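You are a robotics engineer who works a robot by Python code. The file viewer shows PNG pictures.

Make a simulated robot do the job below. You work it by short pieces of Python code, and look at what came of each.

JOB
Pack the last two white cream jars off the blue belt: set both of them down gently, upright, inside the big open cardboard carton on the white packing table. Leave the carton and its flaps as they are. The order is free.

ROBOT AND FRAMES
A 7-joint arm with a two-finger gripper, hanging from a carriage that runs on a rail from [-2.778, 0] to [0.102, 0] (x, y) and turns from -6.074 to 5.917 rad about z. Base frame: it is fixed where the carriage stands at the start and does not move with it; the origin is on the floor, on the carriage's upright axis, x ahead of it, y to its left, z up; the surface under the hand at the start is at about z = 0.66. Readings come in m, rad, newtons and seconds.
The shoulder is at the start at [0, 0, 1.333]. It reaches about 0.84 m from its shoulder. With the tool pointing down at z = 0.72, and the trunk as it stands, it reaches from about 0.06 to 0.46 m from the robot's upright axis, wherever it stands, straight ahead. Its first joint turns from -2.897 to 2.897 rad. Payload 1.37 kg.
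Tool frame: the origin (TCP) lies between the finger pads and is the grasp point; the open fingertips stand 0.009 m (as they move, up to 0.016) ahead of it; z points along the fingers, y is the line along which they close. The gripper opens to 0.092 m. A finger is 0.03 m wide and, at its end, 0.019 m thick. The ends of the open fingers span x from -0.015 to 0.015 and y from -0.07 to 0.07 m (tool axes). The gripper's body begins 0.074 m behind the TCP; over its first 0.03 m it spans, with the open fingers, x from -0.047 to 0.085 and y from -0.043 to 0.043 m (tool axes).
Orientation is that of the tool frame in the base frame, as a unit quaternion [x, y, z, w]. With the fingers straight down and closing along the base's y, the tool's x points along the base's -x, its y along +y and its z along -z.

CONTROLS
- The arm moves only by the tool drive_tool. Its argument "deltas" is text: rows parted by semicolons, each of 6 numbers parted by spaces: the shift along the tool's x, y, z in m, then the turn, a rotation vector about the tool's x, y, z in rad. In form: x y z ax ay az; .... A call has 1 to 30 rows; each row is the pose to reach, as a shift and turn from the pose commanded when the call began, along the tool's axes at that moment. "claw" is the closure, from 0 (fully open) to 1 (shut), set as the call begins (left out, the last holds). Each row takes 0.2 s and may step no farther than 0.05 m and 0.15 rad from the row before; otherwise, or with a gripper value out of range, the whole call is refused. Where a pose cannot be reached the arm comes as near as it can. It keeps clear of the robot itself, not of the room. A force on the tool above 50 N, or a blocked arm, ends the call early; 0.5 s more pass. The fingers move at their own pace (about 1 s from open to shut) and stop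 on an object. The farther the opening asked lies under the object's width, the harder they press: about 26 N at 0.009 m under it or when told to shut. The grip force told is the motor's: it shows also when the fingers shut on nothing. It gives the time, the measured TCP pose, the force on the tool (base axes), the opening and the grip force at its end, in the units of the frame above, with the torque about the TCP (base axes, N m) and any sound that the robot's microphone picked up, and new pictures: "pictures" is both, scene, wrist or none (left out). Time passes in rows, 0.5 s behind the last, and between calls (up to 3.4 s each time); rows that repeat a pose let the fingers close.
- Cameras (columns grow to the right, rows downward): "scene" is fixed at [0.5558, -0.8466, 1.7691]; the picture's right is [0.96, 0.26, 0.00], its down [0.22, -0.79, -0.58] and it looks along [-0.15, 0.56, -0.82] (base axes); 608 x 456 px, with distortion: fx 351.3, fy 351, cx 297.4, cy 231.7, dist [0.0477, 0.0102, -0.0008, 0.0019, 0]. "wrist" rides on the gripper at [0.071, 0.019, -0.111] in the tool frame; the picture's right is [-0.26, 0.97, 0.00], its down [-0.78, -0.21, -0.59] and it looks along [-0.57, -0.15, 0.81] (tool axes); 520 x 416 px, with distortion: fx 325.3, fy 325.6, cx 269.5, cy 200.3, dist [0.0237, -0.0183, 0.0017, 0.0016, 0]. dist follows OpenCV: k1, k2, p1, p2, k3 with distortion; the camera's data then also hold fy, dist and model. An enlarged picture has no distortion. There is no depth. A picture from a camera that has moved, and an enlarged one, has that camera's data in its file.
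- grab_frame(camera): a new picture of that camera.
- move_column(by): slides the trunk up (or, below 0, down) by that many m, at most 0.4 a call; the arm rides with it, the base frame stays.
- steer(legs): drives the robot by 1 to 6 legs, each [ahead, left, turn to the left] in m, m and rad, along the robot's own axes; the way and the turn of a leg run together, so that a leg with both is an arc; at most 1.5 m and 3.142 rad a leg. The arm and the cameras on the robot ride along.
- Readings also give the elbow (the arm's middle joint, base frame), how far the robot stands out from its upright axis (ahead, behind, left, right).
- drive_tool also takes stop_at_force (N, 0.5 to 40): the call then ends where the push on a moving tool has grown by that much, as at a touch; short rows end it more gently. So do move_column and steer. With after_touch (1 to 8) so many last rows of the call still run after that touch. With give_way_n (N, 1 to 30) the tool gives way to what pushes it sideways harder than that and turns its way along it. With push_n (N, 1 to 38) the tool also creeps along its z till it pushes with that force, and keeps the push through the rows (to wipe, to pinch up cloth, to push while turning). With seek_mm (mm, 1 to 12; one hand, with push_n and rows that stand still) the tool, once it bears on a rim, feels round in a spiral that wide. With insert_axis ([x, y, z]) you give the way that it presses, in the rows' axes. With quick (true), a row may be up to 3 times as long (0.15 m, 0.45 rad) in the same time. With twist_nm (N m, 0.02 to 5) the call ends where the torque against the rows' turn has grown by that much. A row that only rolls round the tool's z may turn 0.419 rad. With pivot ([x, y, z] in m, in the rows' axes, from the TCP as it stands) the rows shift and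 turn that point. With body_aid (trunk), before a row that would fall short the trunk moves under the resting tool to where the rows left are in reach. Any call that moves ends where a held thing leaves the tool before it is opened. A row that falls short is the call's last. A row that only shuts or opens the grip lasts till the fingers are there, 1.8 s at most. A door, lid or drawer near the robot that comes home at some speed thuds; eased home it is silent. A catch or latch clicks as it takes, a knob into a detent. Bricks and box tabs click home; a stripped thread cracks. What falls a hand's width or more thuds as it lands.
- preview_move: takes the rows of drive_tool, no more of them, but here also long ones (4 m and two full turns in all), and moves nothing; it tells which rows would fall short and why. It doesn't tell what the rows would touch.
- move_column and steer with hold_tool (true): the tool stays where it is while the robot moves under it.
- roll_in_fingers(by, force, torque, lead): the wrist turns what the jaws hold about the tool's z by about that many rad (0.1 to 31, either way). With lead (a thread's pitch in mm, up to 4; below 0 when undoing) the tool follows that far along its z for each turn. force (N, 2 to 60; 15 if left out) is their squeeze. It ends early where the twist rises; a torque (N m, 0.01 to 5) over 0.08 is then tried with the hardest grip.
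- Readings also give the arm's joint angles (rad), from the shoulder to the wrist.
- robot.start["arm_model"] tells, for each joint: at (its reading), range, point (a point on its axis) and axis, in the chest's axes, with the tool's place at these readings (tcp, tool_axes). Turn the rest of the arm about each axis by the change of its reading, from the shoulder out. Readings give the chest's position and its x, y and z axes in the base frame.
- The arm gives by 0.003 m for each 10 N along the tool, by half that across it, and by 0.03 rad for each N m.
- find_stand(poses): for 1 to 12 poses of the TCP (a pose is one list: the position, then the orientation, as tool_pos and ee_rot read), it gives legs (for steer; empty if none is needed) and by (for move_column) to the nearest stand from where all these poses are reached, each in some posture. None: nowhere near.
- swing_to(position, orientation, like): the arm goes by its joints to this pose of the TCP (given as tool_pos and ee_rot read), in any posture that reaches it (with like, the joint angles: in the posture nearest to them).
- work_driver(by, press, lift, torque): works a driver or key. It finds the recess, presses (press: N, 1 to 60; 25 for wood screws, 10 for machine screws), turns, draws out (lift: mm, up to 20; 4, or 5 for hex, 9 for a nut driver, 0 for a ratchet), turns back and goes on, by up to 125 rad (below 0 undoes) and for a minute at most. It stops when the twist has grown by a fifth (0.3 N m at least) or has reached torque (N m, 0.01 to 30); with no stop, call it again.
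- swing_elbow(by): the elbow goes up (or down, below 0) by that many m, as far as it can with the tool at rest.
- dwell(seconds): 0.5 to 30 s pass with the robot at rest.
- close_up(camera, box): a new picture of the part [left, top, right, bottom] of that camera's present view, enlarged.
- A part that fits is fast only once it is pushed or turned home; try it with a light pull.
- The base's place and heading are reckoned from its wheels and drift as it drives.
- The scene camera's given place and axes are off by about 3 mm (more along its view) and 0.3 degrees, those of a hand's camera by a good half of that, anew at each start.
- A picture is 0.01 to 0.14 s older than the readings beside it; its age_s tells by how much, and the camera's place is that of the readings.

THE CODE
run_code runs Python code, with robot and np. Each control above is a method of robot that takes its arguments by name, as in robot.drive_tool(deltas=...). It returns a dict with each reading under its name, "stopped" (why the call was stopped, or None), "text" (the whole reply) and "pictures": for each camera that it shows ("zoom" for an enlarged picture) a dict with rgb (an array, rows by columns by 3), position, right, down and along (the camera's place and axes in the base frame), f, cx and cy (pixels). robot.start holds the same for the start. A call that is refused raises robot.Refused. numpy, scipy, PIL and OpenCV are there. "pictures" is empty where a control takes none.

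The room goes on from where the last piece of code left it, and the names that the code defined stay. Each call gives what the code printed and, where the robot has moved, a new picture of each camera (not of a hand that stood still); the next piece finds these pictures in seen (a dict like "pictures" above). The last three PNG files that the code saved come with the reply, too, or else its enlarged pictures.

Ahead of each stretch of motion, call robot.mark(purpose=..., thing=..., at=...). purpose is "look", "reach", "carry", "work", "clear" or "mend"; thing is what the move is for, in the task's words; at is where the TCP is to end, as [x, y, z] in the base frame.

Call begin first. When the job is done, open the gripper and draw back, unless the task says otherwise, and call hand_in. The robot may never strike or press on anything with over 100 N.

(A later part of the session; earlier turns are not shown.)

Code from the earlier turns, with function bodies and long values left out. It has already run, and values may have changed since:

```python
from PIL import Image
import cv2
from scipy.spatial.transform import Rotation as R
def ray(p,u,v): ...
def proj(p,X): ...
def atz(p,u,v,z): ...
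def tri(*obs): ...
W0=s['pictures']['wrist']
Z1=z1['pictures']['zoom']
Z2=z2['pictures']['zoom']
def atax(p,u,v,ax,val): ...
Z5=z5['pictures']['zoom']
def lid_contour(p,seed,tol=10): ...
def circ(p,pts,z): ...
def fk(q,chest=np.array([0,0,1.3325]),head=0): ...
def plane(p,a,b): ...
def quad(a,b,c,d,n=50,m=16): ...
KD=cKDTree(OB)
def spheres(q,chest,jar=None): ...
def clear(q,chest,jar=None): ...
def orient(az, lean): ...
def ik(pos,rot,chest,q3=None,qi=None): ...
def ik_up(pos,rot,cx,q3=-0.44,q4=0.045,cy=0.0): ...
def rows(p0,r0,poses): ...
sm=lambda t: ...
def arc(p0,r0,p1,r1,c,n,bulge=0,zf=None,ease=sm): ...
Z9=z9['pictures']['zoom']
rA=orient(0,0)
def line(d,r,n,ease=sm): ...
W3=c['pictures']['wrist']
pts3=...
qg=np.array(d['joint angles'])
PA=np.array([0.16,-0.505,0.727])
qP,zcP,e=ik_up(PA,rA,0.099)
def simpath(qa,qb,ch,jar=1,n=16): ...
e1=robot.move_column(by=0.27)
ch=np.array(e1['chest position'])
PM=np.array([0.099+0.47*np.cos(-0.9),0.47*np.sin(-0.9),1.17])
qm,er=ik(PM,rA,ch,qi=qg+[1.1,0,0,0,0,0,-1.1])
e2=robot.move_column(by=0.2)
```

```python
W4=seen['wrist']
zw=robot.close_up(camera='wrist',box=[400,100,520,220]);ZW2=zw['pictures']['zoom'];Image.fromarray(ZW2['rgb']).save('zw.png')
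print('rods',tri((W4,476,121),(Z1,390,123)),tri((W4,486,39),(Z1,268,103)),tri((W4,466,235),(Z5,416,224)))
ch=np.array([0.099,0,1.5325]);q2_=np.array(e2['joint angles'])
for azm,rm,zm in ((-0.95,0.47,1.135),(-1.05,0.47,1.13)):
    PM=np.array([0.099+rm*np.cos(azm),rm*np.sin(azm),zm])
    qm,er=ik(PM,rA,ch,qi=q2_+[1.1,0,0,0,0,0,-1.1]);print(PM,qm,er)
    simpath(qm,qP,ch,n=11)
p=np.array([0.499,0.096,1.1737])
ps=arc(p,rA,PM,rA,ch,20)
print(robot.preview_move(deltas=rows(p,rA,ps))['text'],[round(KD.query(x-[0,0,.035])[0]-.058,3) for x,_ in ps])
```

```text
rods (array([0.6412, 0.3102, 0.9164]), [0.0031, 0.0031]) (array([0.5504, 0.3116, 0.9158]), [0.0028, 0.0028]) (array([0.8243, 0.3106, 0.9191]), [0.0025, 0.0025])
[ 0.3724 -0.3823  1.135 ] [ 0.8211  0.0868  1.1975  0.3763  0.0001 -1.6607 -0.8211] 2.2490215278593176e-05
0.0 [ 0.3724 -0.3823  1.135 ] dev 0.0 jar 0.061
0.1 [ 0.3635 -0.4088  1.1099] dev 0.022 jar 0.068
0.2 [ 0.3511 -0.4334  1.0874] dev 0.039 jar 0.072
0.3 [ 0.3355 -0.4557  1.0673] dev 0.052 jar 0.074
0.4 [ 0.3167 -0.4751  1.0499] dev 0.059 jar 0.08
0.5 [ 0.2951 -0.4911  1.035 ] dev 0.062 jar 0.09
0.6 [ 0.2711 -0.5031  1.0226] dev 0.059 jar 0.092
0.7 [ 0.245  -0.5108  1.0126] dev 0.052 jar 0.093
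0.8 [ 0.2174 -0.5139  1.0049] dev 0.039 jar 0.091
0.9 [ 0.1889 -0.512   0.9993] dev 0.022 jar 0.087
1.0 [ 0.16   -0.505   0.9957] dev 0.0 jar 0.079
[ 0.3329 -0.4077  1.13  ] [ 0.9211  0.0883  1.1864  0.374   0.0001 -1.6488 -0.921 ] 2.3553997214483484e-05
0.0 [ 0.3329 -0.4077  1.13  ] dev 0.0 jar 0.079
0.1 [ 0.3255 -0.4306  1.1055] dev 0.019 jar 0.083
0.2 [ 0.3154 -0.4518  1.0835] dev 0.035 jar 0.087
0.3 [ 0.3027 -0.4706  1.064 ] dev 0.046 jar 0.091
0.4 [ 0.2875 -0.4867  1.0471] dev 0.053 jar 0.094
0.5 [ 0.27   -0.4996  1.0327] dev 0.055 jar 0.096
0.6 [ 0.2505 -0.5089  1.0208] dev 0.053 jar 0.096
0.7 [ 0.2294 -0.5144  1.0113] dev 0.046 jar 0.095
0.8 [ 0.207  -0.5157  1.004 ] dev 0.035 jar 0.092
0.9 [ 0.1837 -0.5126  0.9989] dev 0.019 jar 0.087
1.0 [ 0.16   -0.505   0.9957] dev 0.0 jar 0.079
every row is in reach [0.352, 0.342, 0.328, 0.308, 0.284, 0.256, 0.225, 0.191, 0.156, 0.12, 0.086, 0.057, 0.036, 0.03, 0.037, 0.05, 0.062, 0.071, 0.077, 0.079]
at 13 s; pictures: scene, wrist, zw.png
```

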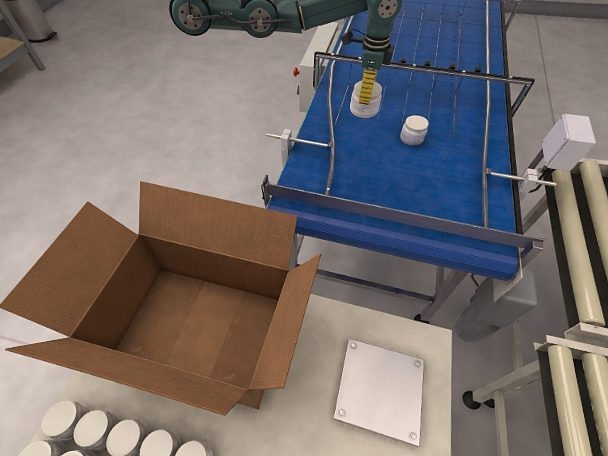

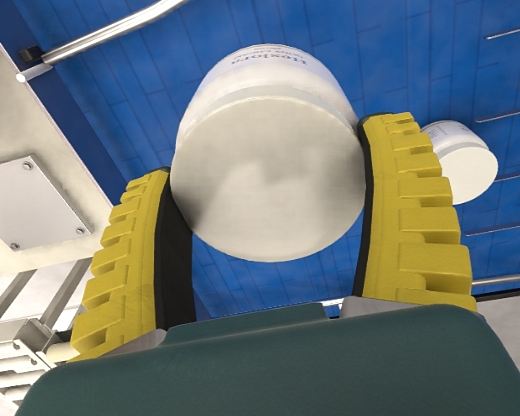

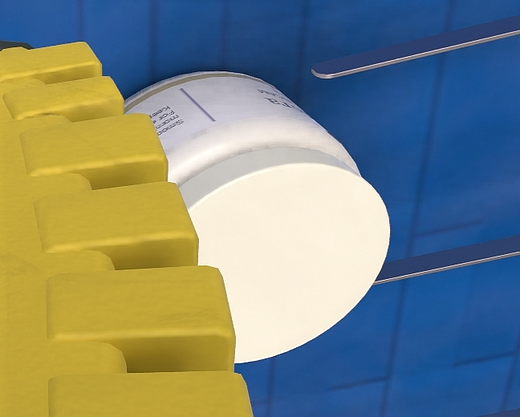

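```python
robot.mark(purpose='carry',thing='first white cream jar into the carton',at=PA.tolist())
PM=np.array([0.099+0.47*np.cos(-1.0),0.47*np.sin(-1.0),1.135])
ps=arc(p,rA,PM,rA,ch,19,zf=lambda t:t*t)
f1=robot.drive_tool(deltas=rows(p,rA,ps));print(f1['text'])
if f1['stopped'] is None and np.linalg.norm(np.array(f1['tool_pos'])-PM)<0.01:
    zc=1.3325+0.288-f1['trunk travel left (down, up)'][1]
    f2=robot.swing_to(position=(PA+[0,0,zc-zcP]).tolist(),orientation=rA.as_quat().tolist(),like=qP.tolist());print(f2['text'])
```

```text
time_s: 17.2
tool_pos: [0.3532, -0.3964, 1.1342]
ee_rot: [-0.001, 1.0, 0.0, -0.001]
force: [0.3, 0.3, -3.4]
torque: [0.0, -0.01, 0.02]
gripper_width: 0.0771
gripper_force: 23.9
joint angles: [0.869, 0.094, 1.178, 0.393, -0.002, -1.665, -0.869]
elbow: [0.2077, -0.1331, 1.366]
joints allow a turn about the tool's z of: [3.84, -2.094]
trunk travel left (down, up): [-0.572, 0.088]
robot x, y, heading: [0.0992, 0.0004, 0.001]
stands out: [0.347, 0.094, 0.094, 0.453]
chest position: [0.0966, 0.0008, 1.5322]
chest axes: [[1.0, 0.0, -0.0001], [0.0, 1.0, 0.0001], [0.0001, -0.0001, 1.0]]
time_s: 20.1
tool_pos: [0.1605, -0.506, 0.9958]
ee_rot: [-0.001, 1.0, 0.0, -0.001]
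force: [-0.9, 0.8, -3.0]
torque: [0.02, -0.02, -0.01]
gripper_width: 0.0771
gripper_force: 24.4
joint angles: [1.328, 0.658, 0.358, 0.188, -0.002, -1.203, -1.328]
elbow: [0.156, -0.2378, 1.3559]
trunk travel left (down, up): [-0.572, 0.088]
robot x, y, heading: [0.0992, 0.0004, 0.001]
stands out: [0.32, 0.094, 0.094, 0.562]
chest position: [0.0967, 0.0008, 1.5322]
chest axes: [[1.0, 0.0, 0.0], [0.0, 1.0, 0.0001], [0.0, -0.0001, 1.0]]
at 20 s; pictures: scene, wrist
```

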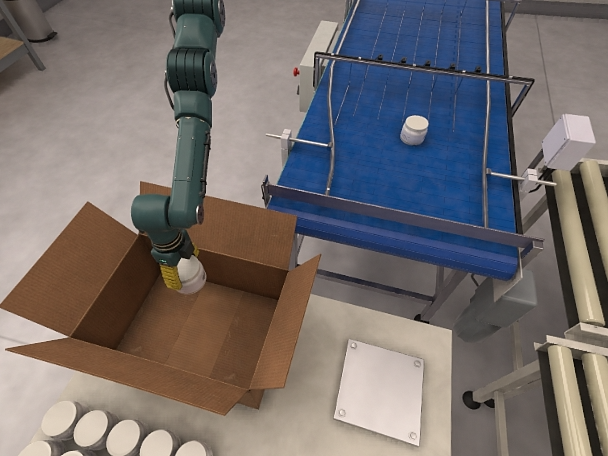

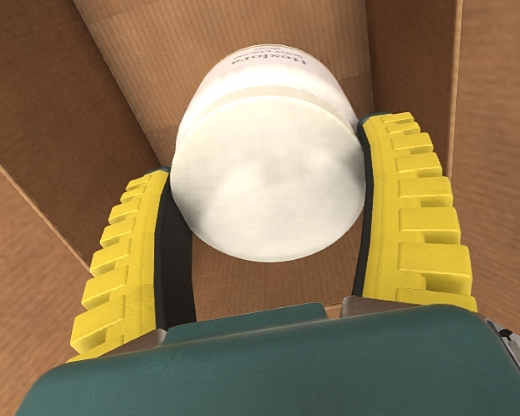

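```python
W5=seen['wrist']
for q4 in (0.04,0.1,0.19,0.3):
  for q3 in (-0.44,-0.38,-0.3,-0.2,-0.1,0):
    best=[]
    for Y in np.arange(-0.48,-0.56,-0.01):
        q,zc_,e=ik_up(np.array([0.155,Y,0.727]),rA,0.099,q3,q4)
        c=clear(q,[0.099,0,zc_],1);best.append((c['fore'],round(Y,2),round(zc_,3)))
    P,T,_,A=fk(q,[0,0,0]);fe=P[4]+A[4]*((P[5]-P[4])@A[4])
    print(q4,q3,'chord',round(np.linalg.norm(fe),4),max(best))
z11=robot.close_up(camera='scene',box=[100,90,320,255]);Z11=z11['pictures']['zoom']
Image.fromarray((255*(Z11['rgb']/255.)**0.7).astype(np.uint8)).resize((1216,908),Image.LANCZOS).save('z11.png')
Image.fromarray(W5['rgb']).resize((1040,832),Image.LANCZOS).save('w.png')
P,T,_,A=fk(np.array(f2['joint angles']),f2['chest position']);print(proj(Z11,P[4])*2,(P[4]-Z11['position'])@Z11['along']/Z11['f']/2,W5['position'])
```

```text
0.04 -0.44 chord 0.5943 (0.02, np.float64(-0.5), np.float64(1.272))
0.04 -0.38 chord 0.597 (0.018, np.float64(-0.5), np.float64(1.277))
0.04 -0.3 chord 0.5999 (0.015, np.float64(-0.49), np.float64(1.297))
0.04 -0.2 chord 0.6024 (0.011, np.float64(-0.49), np.float64(1.301))
0.04 -0.1 chord 0.6039 (0.007, np.float64(-0.49), np.float64(1.304))
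0.04 0 chord 0.6042 (0.002, np.float64(-0.49), np.float64(1.304))
0.1 -0.44 chord 0.5978 (0.015, np.float64(-0.49), np.float64(1.293))
0.1 -0.38 chord 0.6001 (0.013, np.float64(-0.49), np.float64(1.297))
0.1 -0.3 chord 0.6027 (0.01, np.float64(-0.49), np.float64(1.302))
0.1 -0.2 chord 0.6048 (0.006, np.float64(-0.49), np.float64(1.305))
0.1 -0.1 chord 0.6058 (0.001, np.float64(-0.48), np.float64(1.32))
0.1 0 chord 0.6056 (-0.004, np.float64(-0.48), np.float64(1.32))
0.19 -0.44 chord 0.6019 (0.007, np.float64(-0.48), np.float64(1.314))
0.19 -0.38 chord 0.6039 (0.005, np.float64(-0.48), np.float64(1.317))
0.19 -0.3 chord 0.6059 (0.002, np.float64(-0.48), np.float64(1.32))
0.19 -0.2 chord 0.6074 (-0.002, np.float64(-0.49), np.float64(1.31))
0.19 -0.1 chord 0.6077 (-0.007, np.float64(-0.48), np.float64(1.323))
0.19 0 chord 0.6068 (-0.013, np.float64(-0.48), np.float64(1.322))
0.3 -0.44 chord 0.6053 (-0.002, np.float64(-0.49), np.float64(1.306))
0.3 -0.38 chord 0.6068 (-0.005, np.float64(-0.48), np.float64(1.322))
0.3 -0.3 chord 0.6081 (-0.008, np.float64(-0.48), np.float64(1.324))
0.3 -0.2 chord 0.6088 (-0.013, np.float64(-0.48), np.float64(1.325))
0.3 -0.1 chord 0.6083 (-0.018, np.float64(-0.48), np.float64(1.324))
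0.3 0 chord 0.6066 (-0.023, np.float64(-0.48), np.float64(1.322))
[[495.5664 184.3472]] 0.0003838348300830868 [ 0.0901 -0.486   1.1056]
at 20 s; pictures: z11.png, w.png
```

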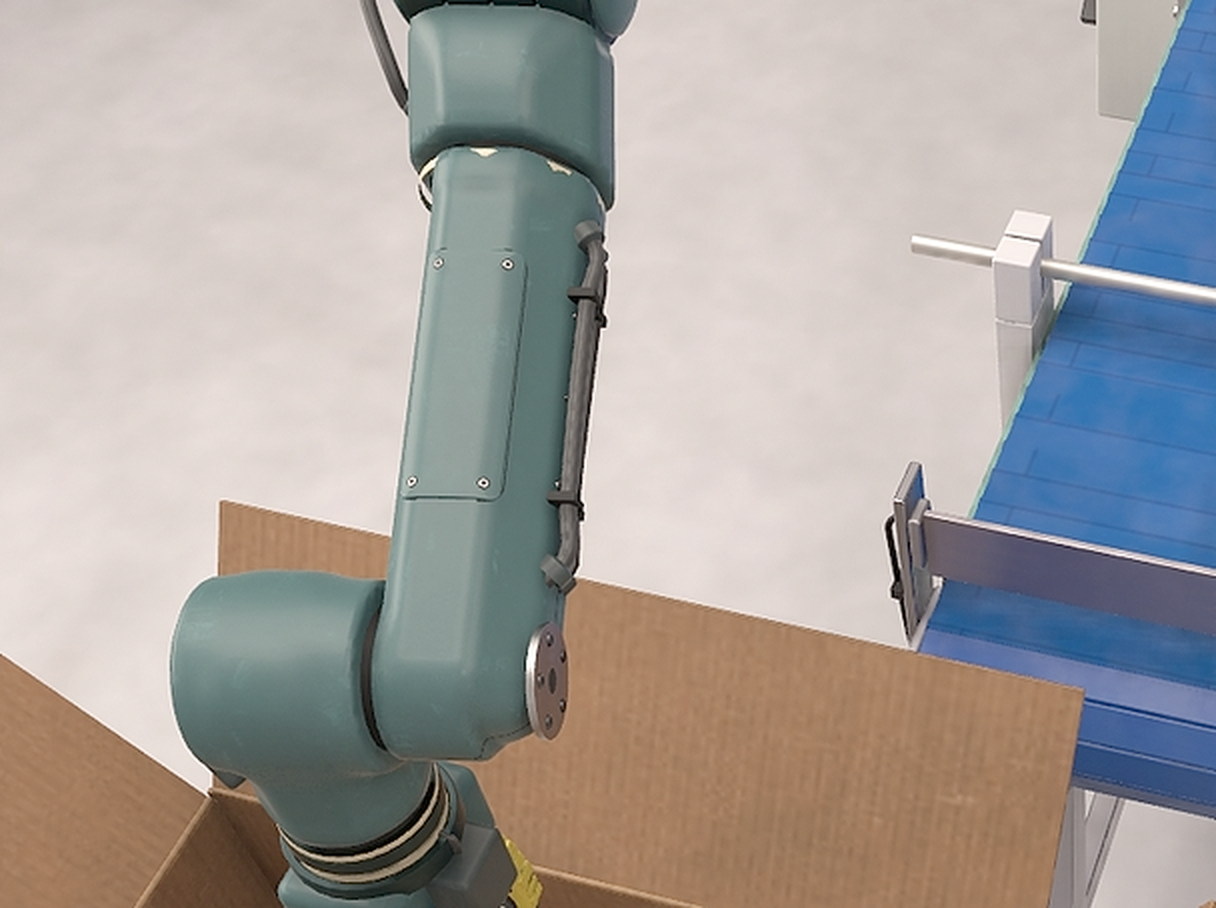

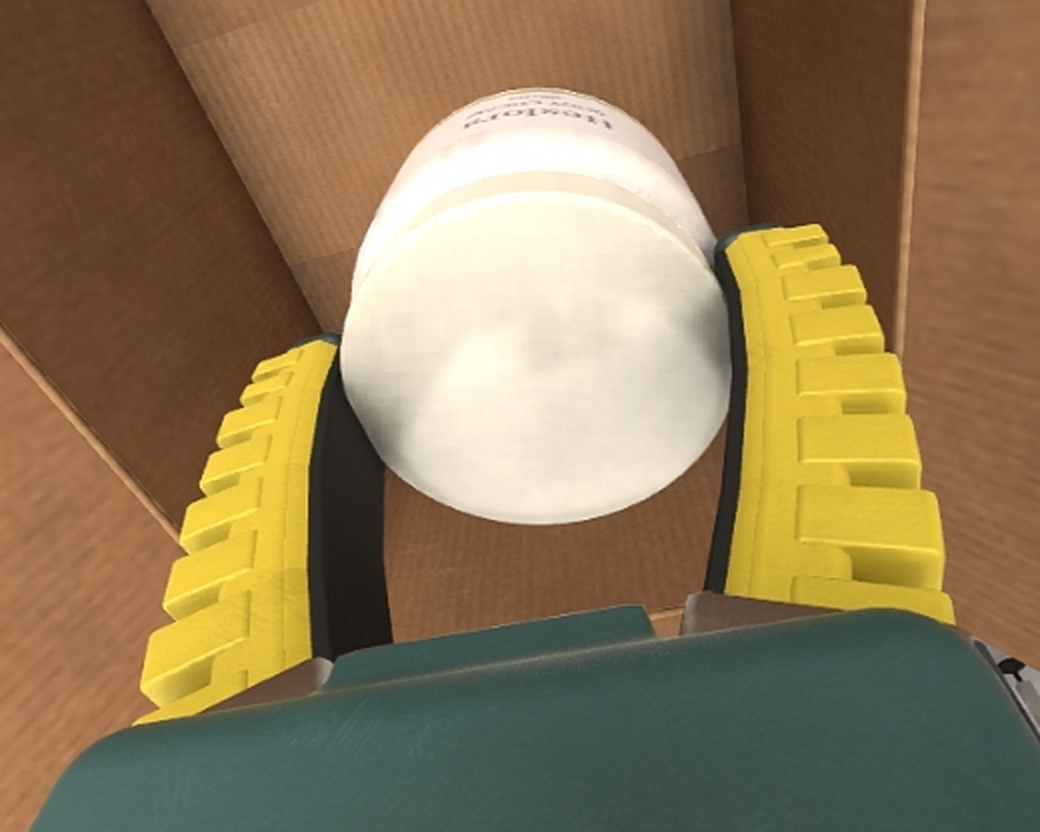

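```python
def chord(q):
    P,T,_,A=fk(np.array(q),[0,0,0]);return float(np.linalg.norm(P[4]+A[4]*((P[5]-P[4])@A[4])))
print(chord(f2['joint angles']),chord(qP),fk(np.array(f2['joint angles']),ch)[1])
# refine rim and floor from this view
n1,o1=plane(Z2,(242,115),(509,181))
for uv in [(459,5),(451,160)]:
    o,r_=ray(W5,*uv);print('rim',o+r_*((o1-o)@n1)/(r_@n1))
print('floor',tri((W5,370.5,71.5),(Z9,891/2,246/2)))
PA=np.array([0.155,-0.508,0.727])
qU,zcU,e=ik_up(PA,rA,0.099,-0.30,0.165);print(qU,zcU,chord(qU))
robot.mark(purpose='carry',thing='first white cream jar into the carton',at=[0.155,-0.498,0.727])
cmd=PA+[0,0,1.5325-zcU]
f3=robot.swing_to(position=cmd.tolist(),orientation=rA.as_quat().tolist(),like=qU.tolist());print(cmd,f3['text'],chord(f3['joint angles']))
```

```text
0.5944292059192303 0.5946479472898114 [ 0.1615 -0.5055  0.9968]
rim [ 0.1235 -0.4164  0.9531]
rim [ 0.2089 -0.4078  0.9359]
floor (array([ 0.2347, -0.3882,  0.6677]), [0.0023, 0.0023])
[ 1.3425  1.1385 -0.3     0.165   0.0001 -1.0035 -1.3425] 1.279536356152739 0.6051182553537428
[ 0.155 -0.508  0.98 ] time_s: 21.6
tool_pos: [0.1546, -0.5079, 0.9808]
ee_rot: [-0.001, 1.0, -0.001, 0.0]
force: [-0.3, 0.4, -3.3]
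torque: [-0.02, -0.03, 0.01]
gripper_width: 0.0771
gripper_force: 24.1
joint angles: [1.34, 0.997, -0.012, 0.024, -0.002, -1.007, -1.34]
elbow: [0.1652, -0.2759, 1.3887]
trunk travel left (down, up): [-0.571, 0.089]
robot x, y, heading: [0.0992, 0.0004, 0.001]
stands out: [0.32, 0.094, 0.094, 0.566]
chest position: [0.0978, -0.0006, 1.5313]
chest axes: [[1.0, 0.0, 0.0], [0.0, 1.0, 0.0001], [0.0, -0.0001, 1.0]] 0.6036882959775554
at 22 s; pictures: scene, wrist
```

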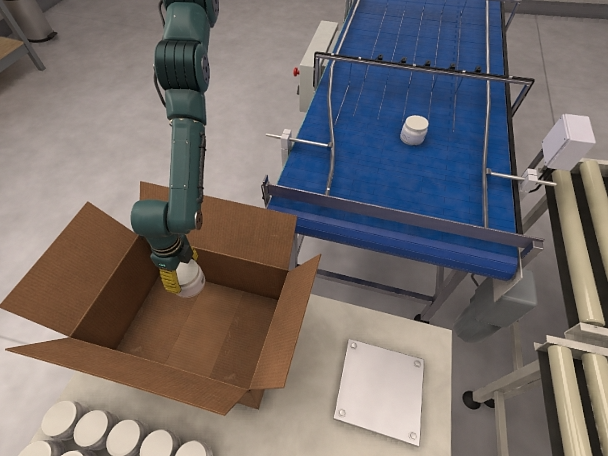

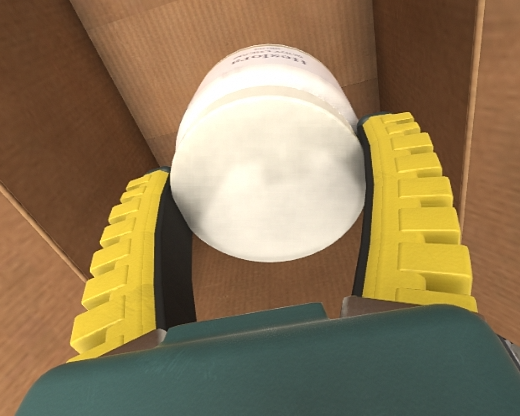

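```python
try:
    f4=robot.swing_elbow(by=0.04);print(f4['text'],chord(f4['joint angles']))
except robot.Refused as ex: print('refused',ex)
```

```text
time_s: 22.4
tool_pos: [0.1551, -0.5091, 0.9807]
ee_rot: [-0.001, 1.0, 0.0, -0.001]
force: [-1.4, 0.3, -3.1]
torque: [0.0, 0.01, -0.01]
gripper_width: 0.0771
gripper_force: 24.7
joint angles: [1.34, 1.028, -0.056, 0.024, -0.002, -0.997, -1.339]
elbow: [0.1643, -0.2742, 1.3907]
out of reach, approached as far as the arm can: row 1
trunk travel left (down, up): [-0.569, 0.091]
robot x, y, heading: [0.0992, 0.0004, 0.001]
stands out: [0.32, 0.094, 0.094, 0.565]
chest position: [0.0994, -0.0002, 1.5301]
chest axes: [[1.0, 0.0, 0.0], [0.0, 1.0, 0.0002], [0.0, -0.0002, 1.0]] 0.6035938872747524
at 22 s; pictures: scene, wrist
```

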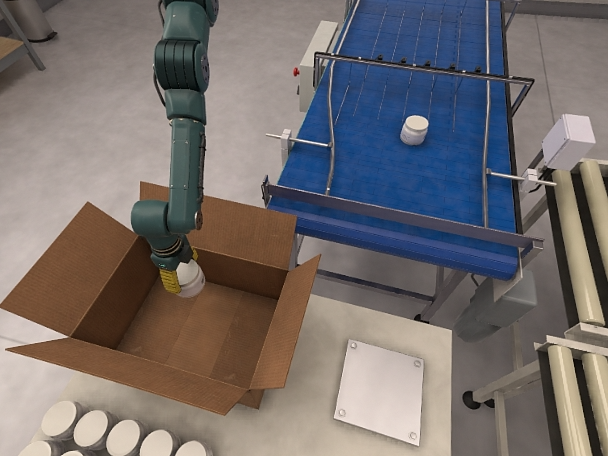

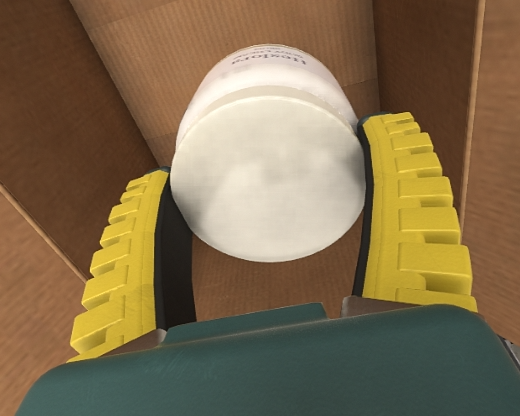

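```python
f5=robot.move_column(by=-0.016,hold_tool=True);print(f5['text'],chord(f5['joint angles']))
def predict(rd,zt=0.727):
    q=np.array(rd['joint angles']);T=fk(q,[0.099,0,0])[1]
    return T[:2],clear(q,[0.099,0,zt-T[2]],1)
print(predict(f5))
```

```text
time_s: 23.4
tool_pos: [0.1552, -0.5095, 0.9812]
ee_rot: [-0.001, 1.0, 0.0, -0.001]
force: [-0.5, 0.9, -2.3]
torque: [-0.02, -0.03, -0.02]
gripper_width: 0.0771
gripper_force: 23.7
joint angles: [1.34, 1.269, -0.354, 0.023, -0.002, -0.937, -1.339]
elbow: [0.1652, -0.2856, 1.4061]
trunk travel left (down, up): [-0.553, 0.107]
robot x, y, heading: [0.0992, 0.0004, 0.001]
stands out: [0.32, 0.094, 0.094, 0.566]
chest position: [0.0978, -0.0002, 1.5177]
chest axes: [[1.0, 0.0, 0.0], [0.0, 1.0, 0.0002], [0.0, -0.0002, 1.0]] 0.597033030633427
(array([ 0.156 , -0.5084]), {'up': 0.18, 'mid': 0.049, 'fore': 0.018, 'wrist': 0.072, 'hand': 0.072, 'cam': 0.072, 'f1': 0.044, 'f2': 0.121, 'jar': 0.064})
at 24 s; pictures: scene, wrist
```

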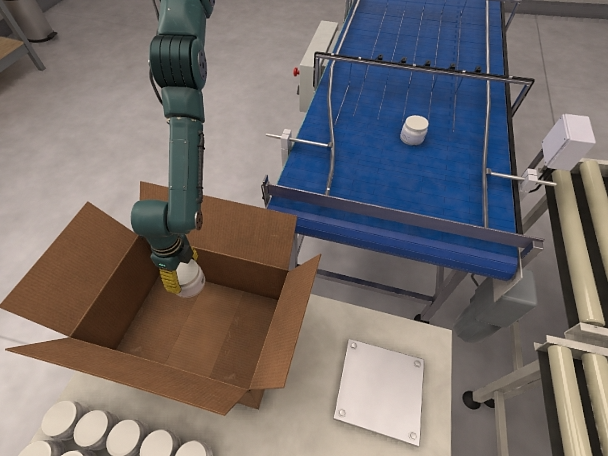

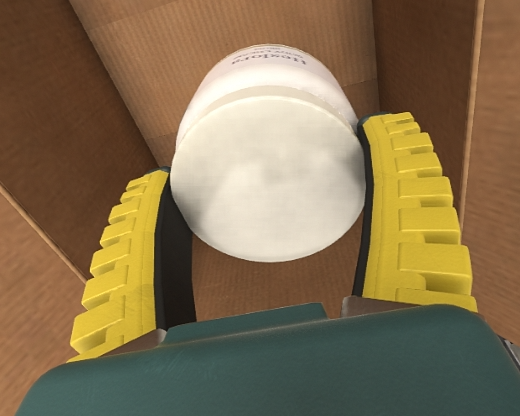

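```python
robot.mark(purpose='carry',thing='first white cream jar into the carton',at=[0.155,-0.509,0.73])
f6=robot.move_column(by=-0.228);print(f6['text'],predict(f6))
zz=robot.close_up(camera='scene',box=[100,160,320,325]);Image.fromarray((255*(zz['pictures']['zoom']['rgb']/255.)**0.7).astype(np.uint8)).resize((1216,908),Image.LANCZOS).save('zz.png')
```

```text
time_s: 27.0
tool_pos: [0.1561, -0.5073, 0.753]
ee_rot: [-0.001, 1.0, 0.0, -0.001]
force: [0.2, 0.4, -2.4]
torque: [-0.01, 0.0, 0.01]
gripper_width: 0.0771
gripper_force: 24.4
joint angles: [1.34, 1.29, -0.379, 0.021, -0.002, -0.932, -1.339]
elbow: [0.1662, -0.2866, 1.1761]
trunk travel left (down, up): [-0.325, 0.335]
robot x, y, heading: [0.0992, 0.0004, 0.001]
stands out: [0.32, 0.094, 0.094, 0.565]
chest position: [0.0976, -0.0001, 1.2886]
chest axes: [[1.0, 0.0, 0.0], [0.0, 1.0, 0.0002], [0.0, -0.0002, 1.0]] (array([ 0.1559, -0.5077]), {'up': 0.181, 'mid': 0.05, 'fore': 0.019, 'wrist': 0.072, 'hand': 0.072, 'cam': 0.072, 'f1': 0.044, 'f2': 0.121, 'jar': 0.064})
at 27 s; pictures: scene, wrist, zz.png
```

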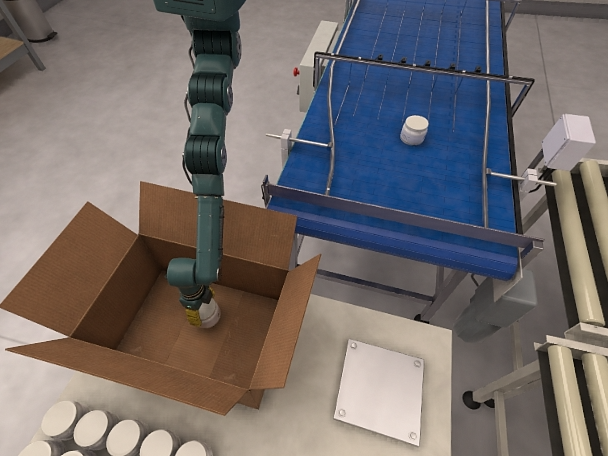

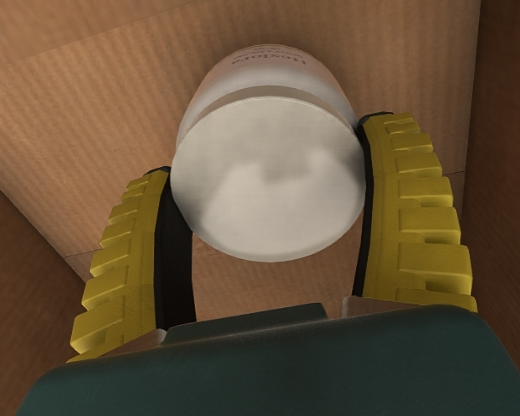

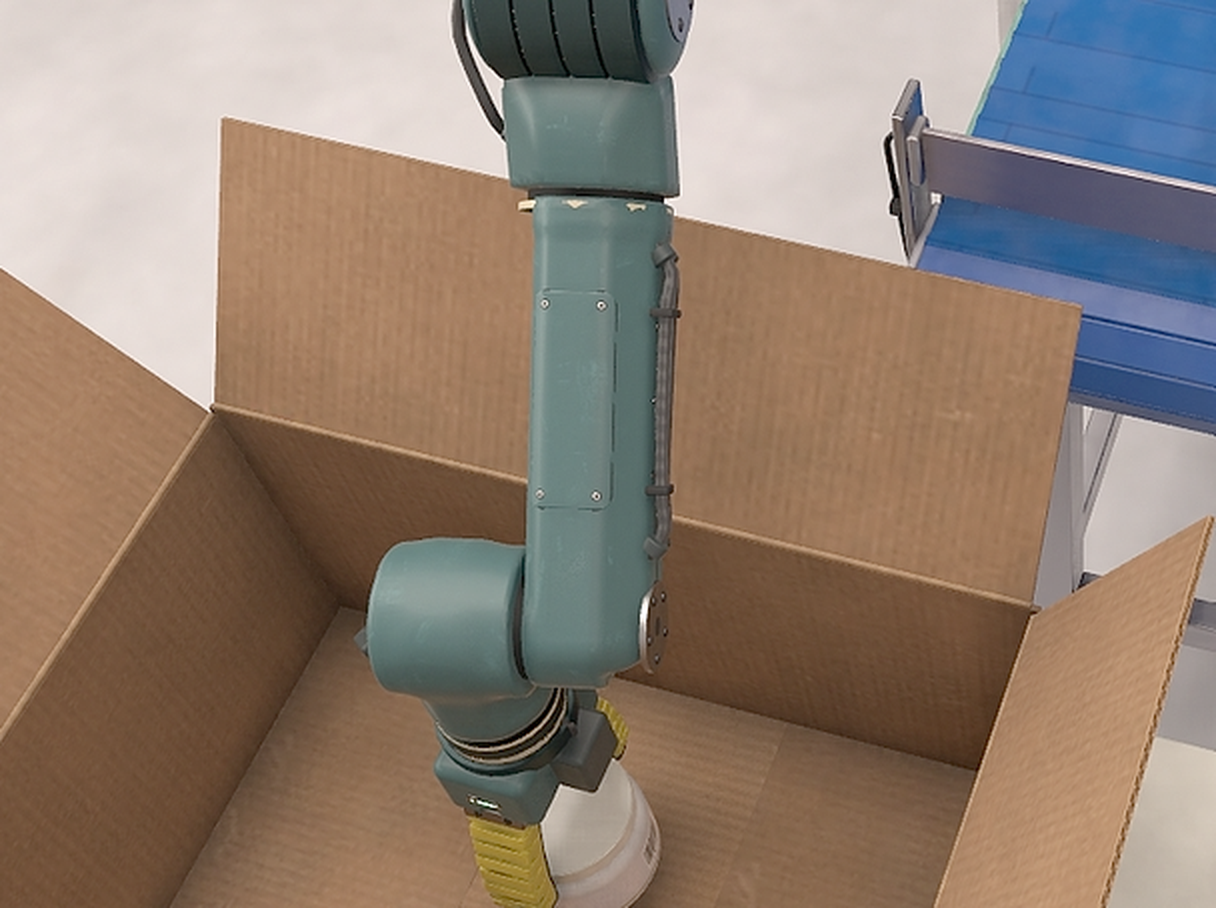

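```python
W6=seen['wrist']
print('floor corner',tri((W6,65,258),(W0,105,170)),atax(W6,65,258,0,0.394),atax(W6,465,171,0,0.394))
f7=robot.move_column(by=-0.032,stop_at_force=3);print(f7['text'],predict(f7,f7['tool_pos'][2]))
```

```text
floor corner (array([ 0.4581, -0.9329,  0.4232]), [0.0585, 0.0585]) [ 0.394 -0.941  0.458] [ 0.394  -0.2791  0.4543]
time_s: 29.0
tool_pos: [0.1544, -0.5075, 0.7345]
ee_rot: [-0.001, 1.0, 0.0, -0.001]
force: [0.1, 0.6, -2.5]
torque: [0.01, 0.03, 0.0]
gripper_width: 0.0778
gripper_force: 23.5
joint angles: [1.34, 1.325, -0.417, 0.023, -0.002, -0.93, -1.34]
elbow: [0.1646, -0.2904, 1.1586]
trunk travel left (down, up): [-0.308, 0.352]
robot x, y, heading: [0.0992, 0.0004, 0.001]
stands out: [0.32, 0.094, 0.094, 0.565]
chest position: [0.0982, 0.0004, 1.2668]
chest axes: [[1.0, 0.0, 0.0], [0.0, 1.0, 0.0002], [0.0, -0.0002, 1.0]]
stopped: the force on the tool changed by as much as was asked; the commanded pose is now the measured one (array([ 0.1561, -0.5089]), {'up': 0.187, 'mid': 0.057, 'fore': 0.026, 'wrist': 0.076, 'hand': 0.073, 'cam': 0.073, 'f1': 0.045, 'f2': 0.12, 'jar': 0.065})
at 29 s; pictures: scene, wrist
```

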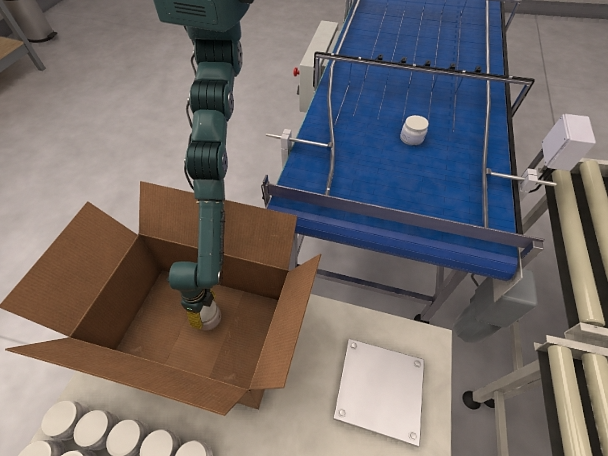

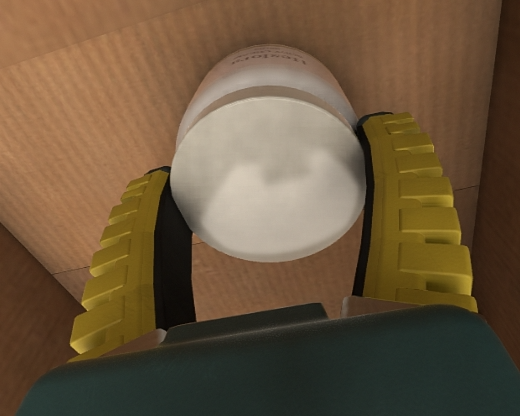

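```python
W7=seen['wrist'];print(W7['position'],W6['position'])
print(tri((W7,479,186),(W5,370.5,71.5)),tri((W7,53,274),(W5,145.5,133)),tri((W6,465,171),(W5,370.5,71.5)),tri((W6,65,258),(W5,145.5,133)))
for z in (0.66,0.665,0.67):
    print(z,[round(float(np.linalg.norm(atz(W,*a_,z)-atz(W,*b_,z))),4) for W,a_,b_ in ((W7,(479,186),(53,274)),(W6,(465,171),(65,258)),(W5,(370.5,71.5),(145.5,133)))])
g=robot.dwell(seconds=0.5);print(g['text'])
```

```text
[ 0.0846 -0.4885  0.8438] [ 0.0851 -0.4878  0.8612]
(array([ 0.2335, -0.3897,  0.6671]), [0.0008, 0.0008]) (array([ 0.2361, -0.713 ,  0.6637]), [0.0002, 0.0002]) (array([ 0.2333, -0.3892,  0.667 ]), [0.0013, 0.0013]) (array([ 0.2379, -0.7141,  0.6605]), [0.0012, 0.0012])
0.66 [0.3325, 0.3293, 0.3263]
0.665 [0.3234, 0.3212, 0.3226]
0.67 [0.3144, 0.313, 0.319]
time_s: 29.5
tool_pos: [0.1544, -0.5077, 0.7347]
ee_rot: [-0.001, 1.0, 0.0, -0.001]
force: [-0.7, -0.1, -3.1]
mean force: [0.49, -0.2, -3.02]
torque: [0.02, 0.0, 0.0]
gripper_width: 0.0778
gripper_force: 23.9
joint angles: [1.34, 1.323, -0.417, 0.023, -0.002, -0.93, -1.34]
elbow: [0.1646, -0.2904, 1.1586]
trunk travel left (down, up): [-0.308, 0.352]
robot x, y, heading: [0.0992, 0.0004, 0.001]
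stands out: [0.32, 0.094, 0.094, 0.566]
chest position: [0.0982, 0.0004, 1.2669]
chest axes: [[1.0, 0.0, 0.0], [0.0, 1.0, 0.0002], [0.0, -0.0002, 1.0]]
at 29 s; pictures: scene, wrist
```

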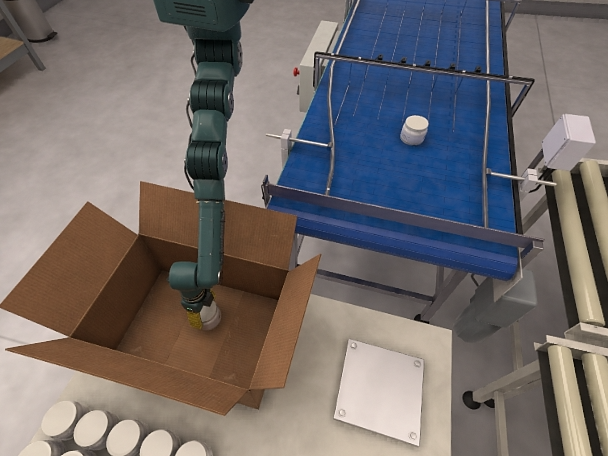

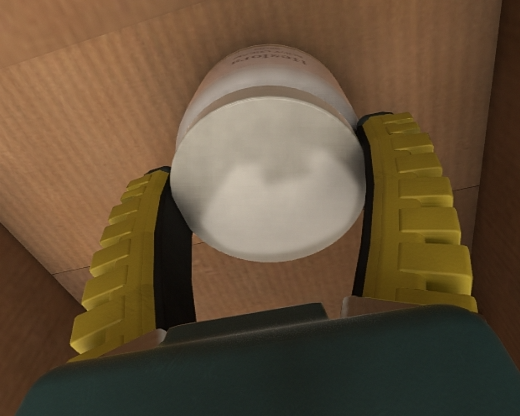

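```python
g=robot.drive_tool(deltas='0 0 0.001 0 0 0; 0 0 0.002 0 0 0; 0 0 0.002 0 0 0; 0 0 0.002 0 0 0');print(g['text'])
```

```text
time_s: 30.3
tool_pos: [0.1545, -0.5077, 0.7344]
ee_rot: [-0.001, 1.0, 0.0, -0.001]
force: [0.2, 0.5, 2.6]
mean force: [-0.09, 1.67, 2.54]
torque: [0.02, -0.01, 0.03]
gripper_width: 0.0778
gripper_force: 23.6
joint angles: [1.34, 1.321, -0.415, 0.024, -0.002, -0.93, -1.339]
elbow: [0.1651, -0.2904, 1.1601]
joints allow a turn about the tool's z of: [4.363, -1.571]
trunk travel left (down, up): [-0.308, 0.352]
robot x, y, heading: [0.0992, 0.0004, 0.001]
stands out: [0.32, 0.094, 0.094, 0.566]
chest position: [0.0982, 0.0003, 1.2669]
chest axes: [[1.0, 0.0, 0.0], [0.0, 1.0, 0.0001], [0.0, -0.0001, 1.0]]
at 30 s; pictures: scene, wrist
```

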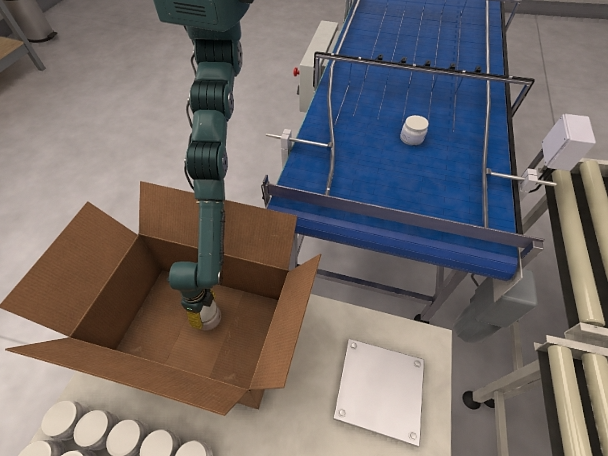

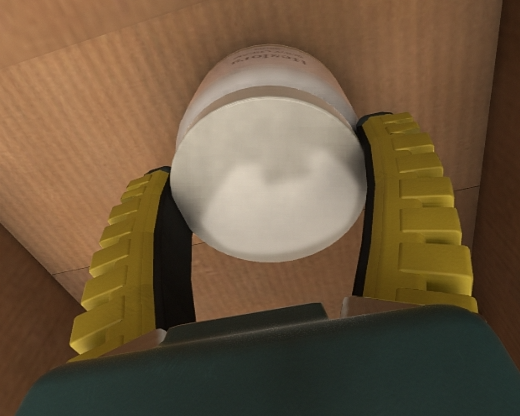

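```python
robot.mark(purpose='clear',thing='first white cream jar in the carton',at=[0.155,-0.508,0.953])
h1=robot.drive_tool(deltas='0 0 0 0 0 0',claw=0);print(h1['text'])
if h1['gripper_width']>0.088:
    h2=robot.move_column(by=0.22);print(h2['text'])
ptsB=[(200,200),(250,174),(310,165),(360,178),(388,220),(380,275),(340,320),(290,350),(245,362)]
for z in (0.958,0.961,0.964): print(z,circ(ZW2,ptsB,z))
```

```text
time_s: 31.5
tool_pos: [0.1555, -0.5096, 0.7345]
ee_rot: [-0.001, 1.0, 0.0, -0.001]
force: [0.1, 0.9, -0.1]
mean force: [-0.22, 0.17, -0.28]
torque: [0.04, 0.01, 0.01]
gripper_width: 0.0915
gripper_force: 0.2
joint angles: [1.34, 1.319, -0.417, 0.031, -0.002, -0.934, -1.339]
elbow: [0.1653, -0.2872, 1.1575]
joints allow a turn about the tool's z of: [4.363, -1.571]
trunk travel left (down, up): [-0.305, 0.355]
robot x, y, heading: [0.0992, 0.0004, 0.001]
stands out: [0.32, 0.094, 0.094, 0.58]
chest position: [0.0982, 0.0002, 1.2669]
chest axes: [[1.0, 0.0, 0.0], [0.0, 1.0, 0.0], [0.0, 0.0, 1.0]]
time_s: 34.8
tool_pos: [0.1552, -0.5067, 0.9537]
ee_rot: [-0.001, 1.0, 0.001, -0.001]
force: [-0.1, -0.5, -0.7]
torque: [-0.05, -0.01, 0.0]
gripper_width: 0.0915
gripper_force: 0.1
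joint angles: [1.34, 1.351, -0.478, 0.065, -0.002, -0.937, -1.34]
elbow: [0.1615, -0.2867, 1.3774]
trunk travel left (down, up): [-0.525, 0.135]
robot x, y, heading: [0.0992, 0.0004, 0.001]
stands out: [0.32, 0.094, 0.094, 0.579]
chest position: [0.0982, -0.0002, 1.4846]
chest axes: [[1.0, 0.0, 0.0], [0.0, 1.0, 0.0001], [0.0, -0.0001, 1.0]]
0.958 (array([0.6832, 0.2757, 0.0393]), np.float64(0.00029569187143447953))
0.961 (array([0.6809, 0.2742, 0.039 ]), np.float64(0.00029289882004144484))
0.964 (array([0.6785, 0.2727, 0.0386]), np.float64(0.00029010719123761337))
at 35 s; pictures: scene, wrist
```

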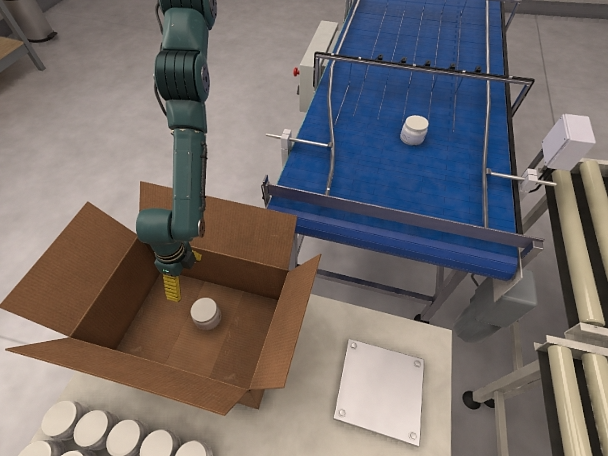

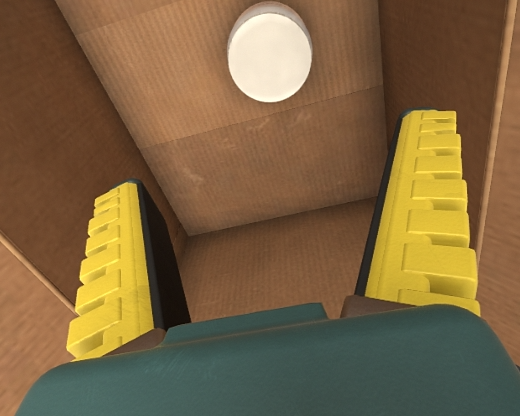

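```python
PB=np.array([0.682,0.2755,0.959])
azB=np.arctan2(PB[1],PB[0]-0.099)+np.arcsin(0.0604/np.hypot(PB[1],PB[0]-0.099))
rB=orient(azB,np.radians(15))
qB,zcB,e=ik_up(PB,rB,0.099,-0.36,0.04);print(qB,zcB,e,chord(qB))
def trap(n,k=3):
    v=np.minimum(np.minimum(np.arange(1,n+1),np.arange(n,0,-1))/(k+1),1);return np.cumsum(v)/v.sum()
def jpath(qf,ch,n,jar=None):
    tt=np.linspace(0,1,300);Ts=np.array([fk(qf(t),ch)[1] for t in tt])
    L=np.r_[0,np.cumsum(np.linalg.norm(np.diff(Ts,axis=0),axis=1))]
    ts=np.interp(trap(n)*L[-1],L,tt);out=[];cl=[]
    for t in ts:
        P,T,Rt,A=fk(qf(t),ch);out.append((T,R.from_matrix(Rt)));c=clear(qf(t),ch,jar);cl.append((min(c,key=c.get),min(c.values())))
    P,T,Rt,A=fk(qf(0),ch)
    al=[(T,R.from_matrix(Rt))]+out
    print('len',L[-1],'step',max(np.linalg.norm(a[0]-b[0]) for a,b in zip(al,al[1:])),'turn',max((a[1].inv()*b[1]).magnitude() for a,b in zip(al,al[1:])))
    return al[0],out,cl
qa=np.array(h2['joint angles']);ch=np.array([0.099,0,1.4852])
def qf(t):
    u=1-(1-t)**3.2
    q=qa+(qB-qa)*u
    q[0]=qa[0]+(qB[0]-qa[0])*t**1.35;q[6]=qa[6]+(qB[6]-qa[6])*t**1.35
    q[5]=-(q[1]+q[2]+q[3])+np.radians(15)*t**1.35
    return q
st,ps,cl=jpath(qf,ch,30)
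print(st[0],h2['tool_pos'])
for (x,_),c_ in zip(ps,cl): print(x,c_)
print(robot.preview_move(deltas=rows(st[0],rA,ps))['text'])
```

```text
[-0.5353  1.6064 -0.36    0.04    0.0001 -1.0247  0.0001] 1.300703681092619 2.3014288453805517e-12 0.5977679991169396
len 1.207052235226795 step 0.044696631147823004 turn 0.026216325024213498
[ 0.1561 -0.5086  0.9545] [0.1552, -0.5067, 0.9537]
[ 0.1611 -0.5136  0.9631] ('f1', 0.077)
[ 0.1752 -0.5215  0.9784] ('f1', 0.092)
[ 0.2007 -0.5296  0.9986] ('f1', 0.111)
[ 0.2386 -0.5345  1.0217] ('f1', 0.128)
[ 0.2789 -0.5335  1.041 ] ('f1', 0.138)
[ 0.32   -0.5273  1.0573] ('f2', 0.135)
[ 0.361  -0.5163  1.0711] ('f2', 0.107)
[ 0.4014 -0.501   1.0828] ('f2', 0.079)
[ 0.4405 -0.4818  1.0927] ('f2', 0.059)
[ 0.478  -0.4591  1.1011] ('f1', 0.052)
[ 0.5137 -0.4331  1.1081] ('f1', 0.058)
[ 0.5472 -0.4041  1.1141] ('f1', 0.081)
[ 0.5783 -0.3724  1.1191] ('f1', 0.113)
[ 0.6069 -0.3383  1.1233] ('f2', 0.143)
[ 0.6328 -0.302   1.1268] ('f2', 0.17)
[ 0.6558 -0.2638  1.1298] ('f2', 0.2)
[ 0.6759 -0.224   1.1322] ('f2', 0.233)
[ 0.693  -0.1827  1.1342] ('f2', 0.268)
[ 0.707  -0.1403  1.1359] ('cam', 0.303)
[ 0.7178 -0.097   1.1373] ('cam', 0.329)
[ 0.7255 -0.053   1.1384] ('cam', 0.355)
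[ 0.7299 -0.0085  1.1394] ('cam', 0.383)
[0.7311 0.0362 1.1402] ('cam', 0.411)
[0.7292 0.0808 1.1409] ('cam', 0.44)
[0.7241 0.1252 1.1416] ('cam', 0.469)
[0.7159 0.1691 1.1421] ('up', 0.483)
[0.7046 0.2124 1.1427] ('up', 0.483)
[0.6941 0.2442 1.1431] ('up', 0.483)
[0.6862 0.2652 1.1434] ('up', 0.483)
[0.682  0.2755 1.1435] ('up', 0.483)
every row is in reach
at 35 s; pictures: scene, wrist
```

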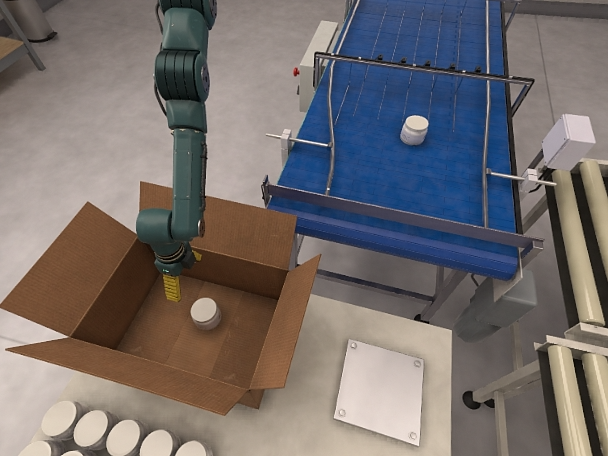

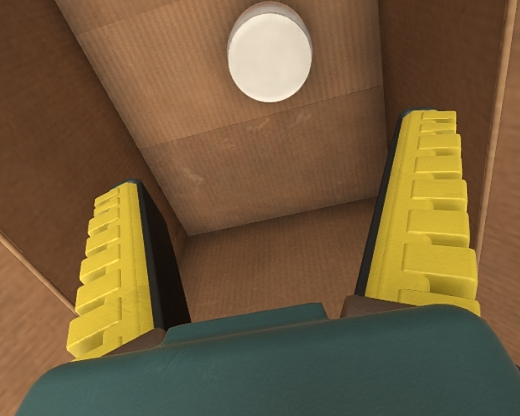

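```python
robot.mark(purpose='reach',thing='second white cream jar on the blue belt',at=PB.tolist())
i1=robot.drive_tool(deltas=rows(st[0],rA,ps),pictures='wrist');print(i1['text'],chord(i1['joint angles']))
if i1['stopped'] is None and np.linalg.norm(np.array(i1['tool_pos'])-ps[-1][0])<0.008:
    i2=robot.move_column(by=-0.135);print(i2['text'],chord(i2['joint angles']))
```

```text
time_s: 41.2
tool_pos: [0.6804, 0.2762, 1.1416]
ee_rot: [-0.262, 0.956, 0.033, 0.126]
force: [-0.6, 0.7, -0.5]
torque: [0.03, -0.03, -0.02]
gripper_width: 0.0915
gripper_force: 0.1
joint angles: [-0.539, 1.593, -0.339, 0.028, -0.005, -1.023, 0.003]
elbow: [0.369, 0.1604, 1.4687]
joints allow a turn about the tool's z of: [2.967, -2.967]
trunk travel left (down, up): [-0.525, 0.135]
robot x, y, heading: [0.0992, 0.0004, 0.001]
stands out: [0.631, 0.094, 0.347, 0.13]
chest position: [0.0982, -0.0002, 1.4845]
chest axes: [[1.0, 0.0, 0.0], [0.0, 1.0, 0.0], [0.0, 0.0, 1.0]] 0.5978859166641836
time_s: 43.9
tool_pos: [0.6811, 0.2758, 1.0082]
ee_rot: [-0.262, 0.956, 0.033, 0.126]
force: [-0.1, -0.5, 0.8]
torque: [-0.03, -0.04, 0.02]
gripper_width: 0.0915
gripper_force: 0.0
joint angles: [-0.539, 1.573, -0.339, 0.051, -0.003, -1.025, 0.003]
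elbow: [0.3697, 0.1634, 1.3389]
trunk travel left (down, up): [-0.39, 0.27]
robot x, y, heading: [0.0992, 0.0004, 0.001]
stands out: [0.631, 0.094, 0.347, 0.131]
chest position: [0.097, -0.0008, 1.3562]
chest axes: [[1.0, 0.0, 0.0], [0.0, 1.0, 0.0], [0.0, 0.0, 1.0]] 0.599136071935343
at 44 s; pictures: scene, wrist
```

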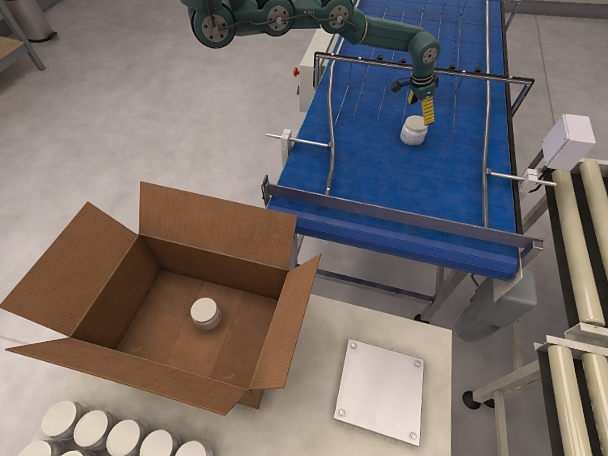

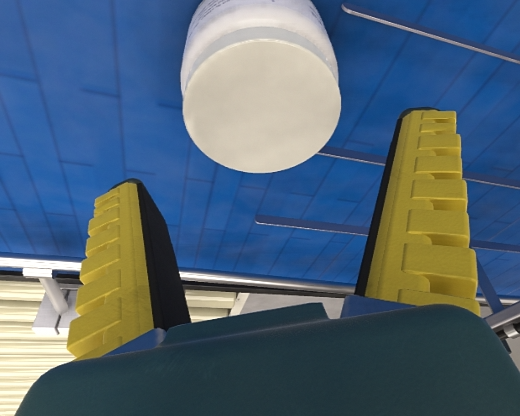

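```python
W8=seen['wrist']
Image.fromarray(W8['rgb'][:200,150:400]).resize((1000,800),Image.BICUBIC).save('w2.png')
def edge_pts(W,c,angs,r0=30,r1=130):
    g=W['rgb'][...,0].astype(np.float32);out=[]
    for a in np.radians(angs):
        rr=np.arange(r0,r1,0.25,dtype=np.float32);xs=(c[0]+rr*np.cos(a)).astype(np.float32);ys=(c[1]+rr*np.sin(a)).astype(np.float32)
        v=cv2.remap(g,xs[None],ys[None],cv2.INTER_LINEAR)[0];k=np.argmax(v<125);out.append((xs[k],ys[k]))
    return out
e8=edge_pts(W8,(262,107),list(range(0,30,8))+list(range(48,181,8)))+[(262,39),(230,45),(200,63),(300,47),(325,66)]
Rb=R.from_quat(i2['ee_rot']);Tc=W8['position']-Rb.apply([0.071,0.019,-0.111]);print(Tc)
for z in (0.956,0.959,0.962,0.965):
    x,sd=circ(W8,e8,z);print(z,x,sd,np.r_[x[:2],z]-Tc)
# the first jar as it was held, for comparison
e3=edge_pts(W3,(272,172),range(0,181,10))+[tuple(x) for x in pts3[8:]]
for z in (0.957,0.959,0.961): print('A',z-0.959,circ(W3,e3,z))
```

```text
[0.6802 0.2777 1.0053]
0.956 [0.6832 0.278  0.0397] 0.00015518967997294188 [ 0.003   0.0003 -0.0493]
0.959 [0.6811 0.2773 0.0389] 0.00015180135428757084 [ 0.0009 -0.0004 -0.0463]
0.962 [0.679  0.2766 0.038 ] 0.00014841402695865504 [-0.0012 -0.0011 -0.0433]
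0.965 [0.6769 0.2759 0.0372] 0.00014502774269522023 [-0.0033 -0.0018 -0.0403]
A -0.0020000000000000018 (array([0.5009, 0.0963, 0.0396]), np.float64(0.00014981208109483447))
A 0.0 (array([0.4996, 0.0966, 0.0389]), np.float64(0.00014715861243845153))
A 0.0020000000000000018 (array([0.4983, 0.097 , 0.0382]), np.float64(0.00014450527261237165))
at 44 s; pictures: w2.png
```

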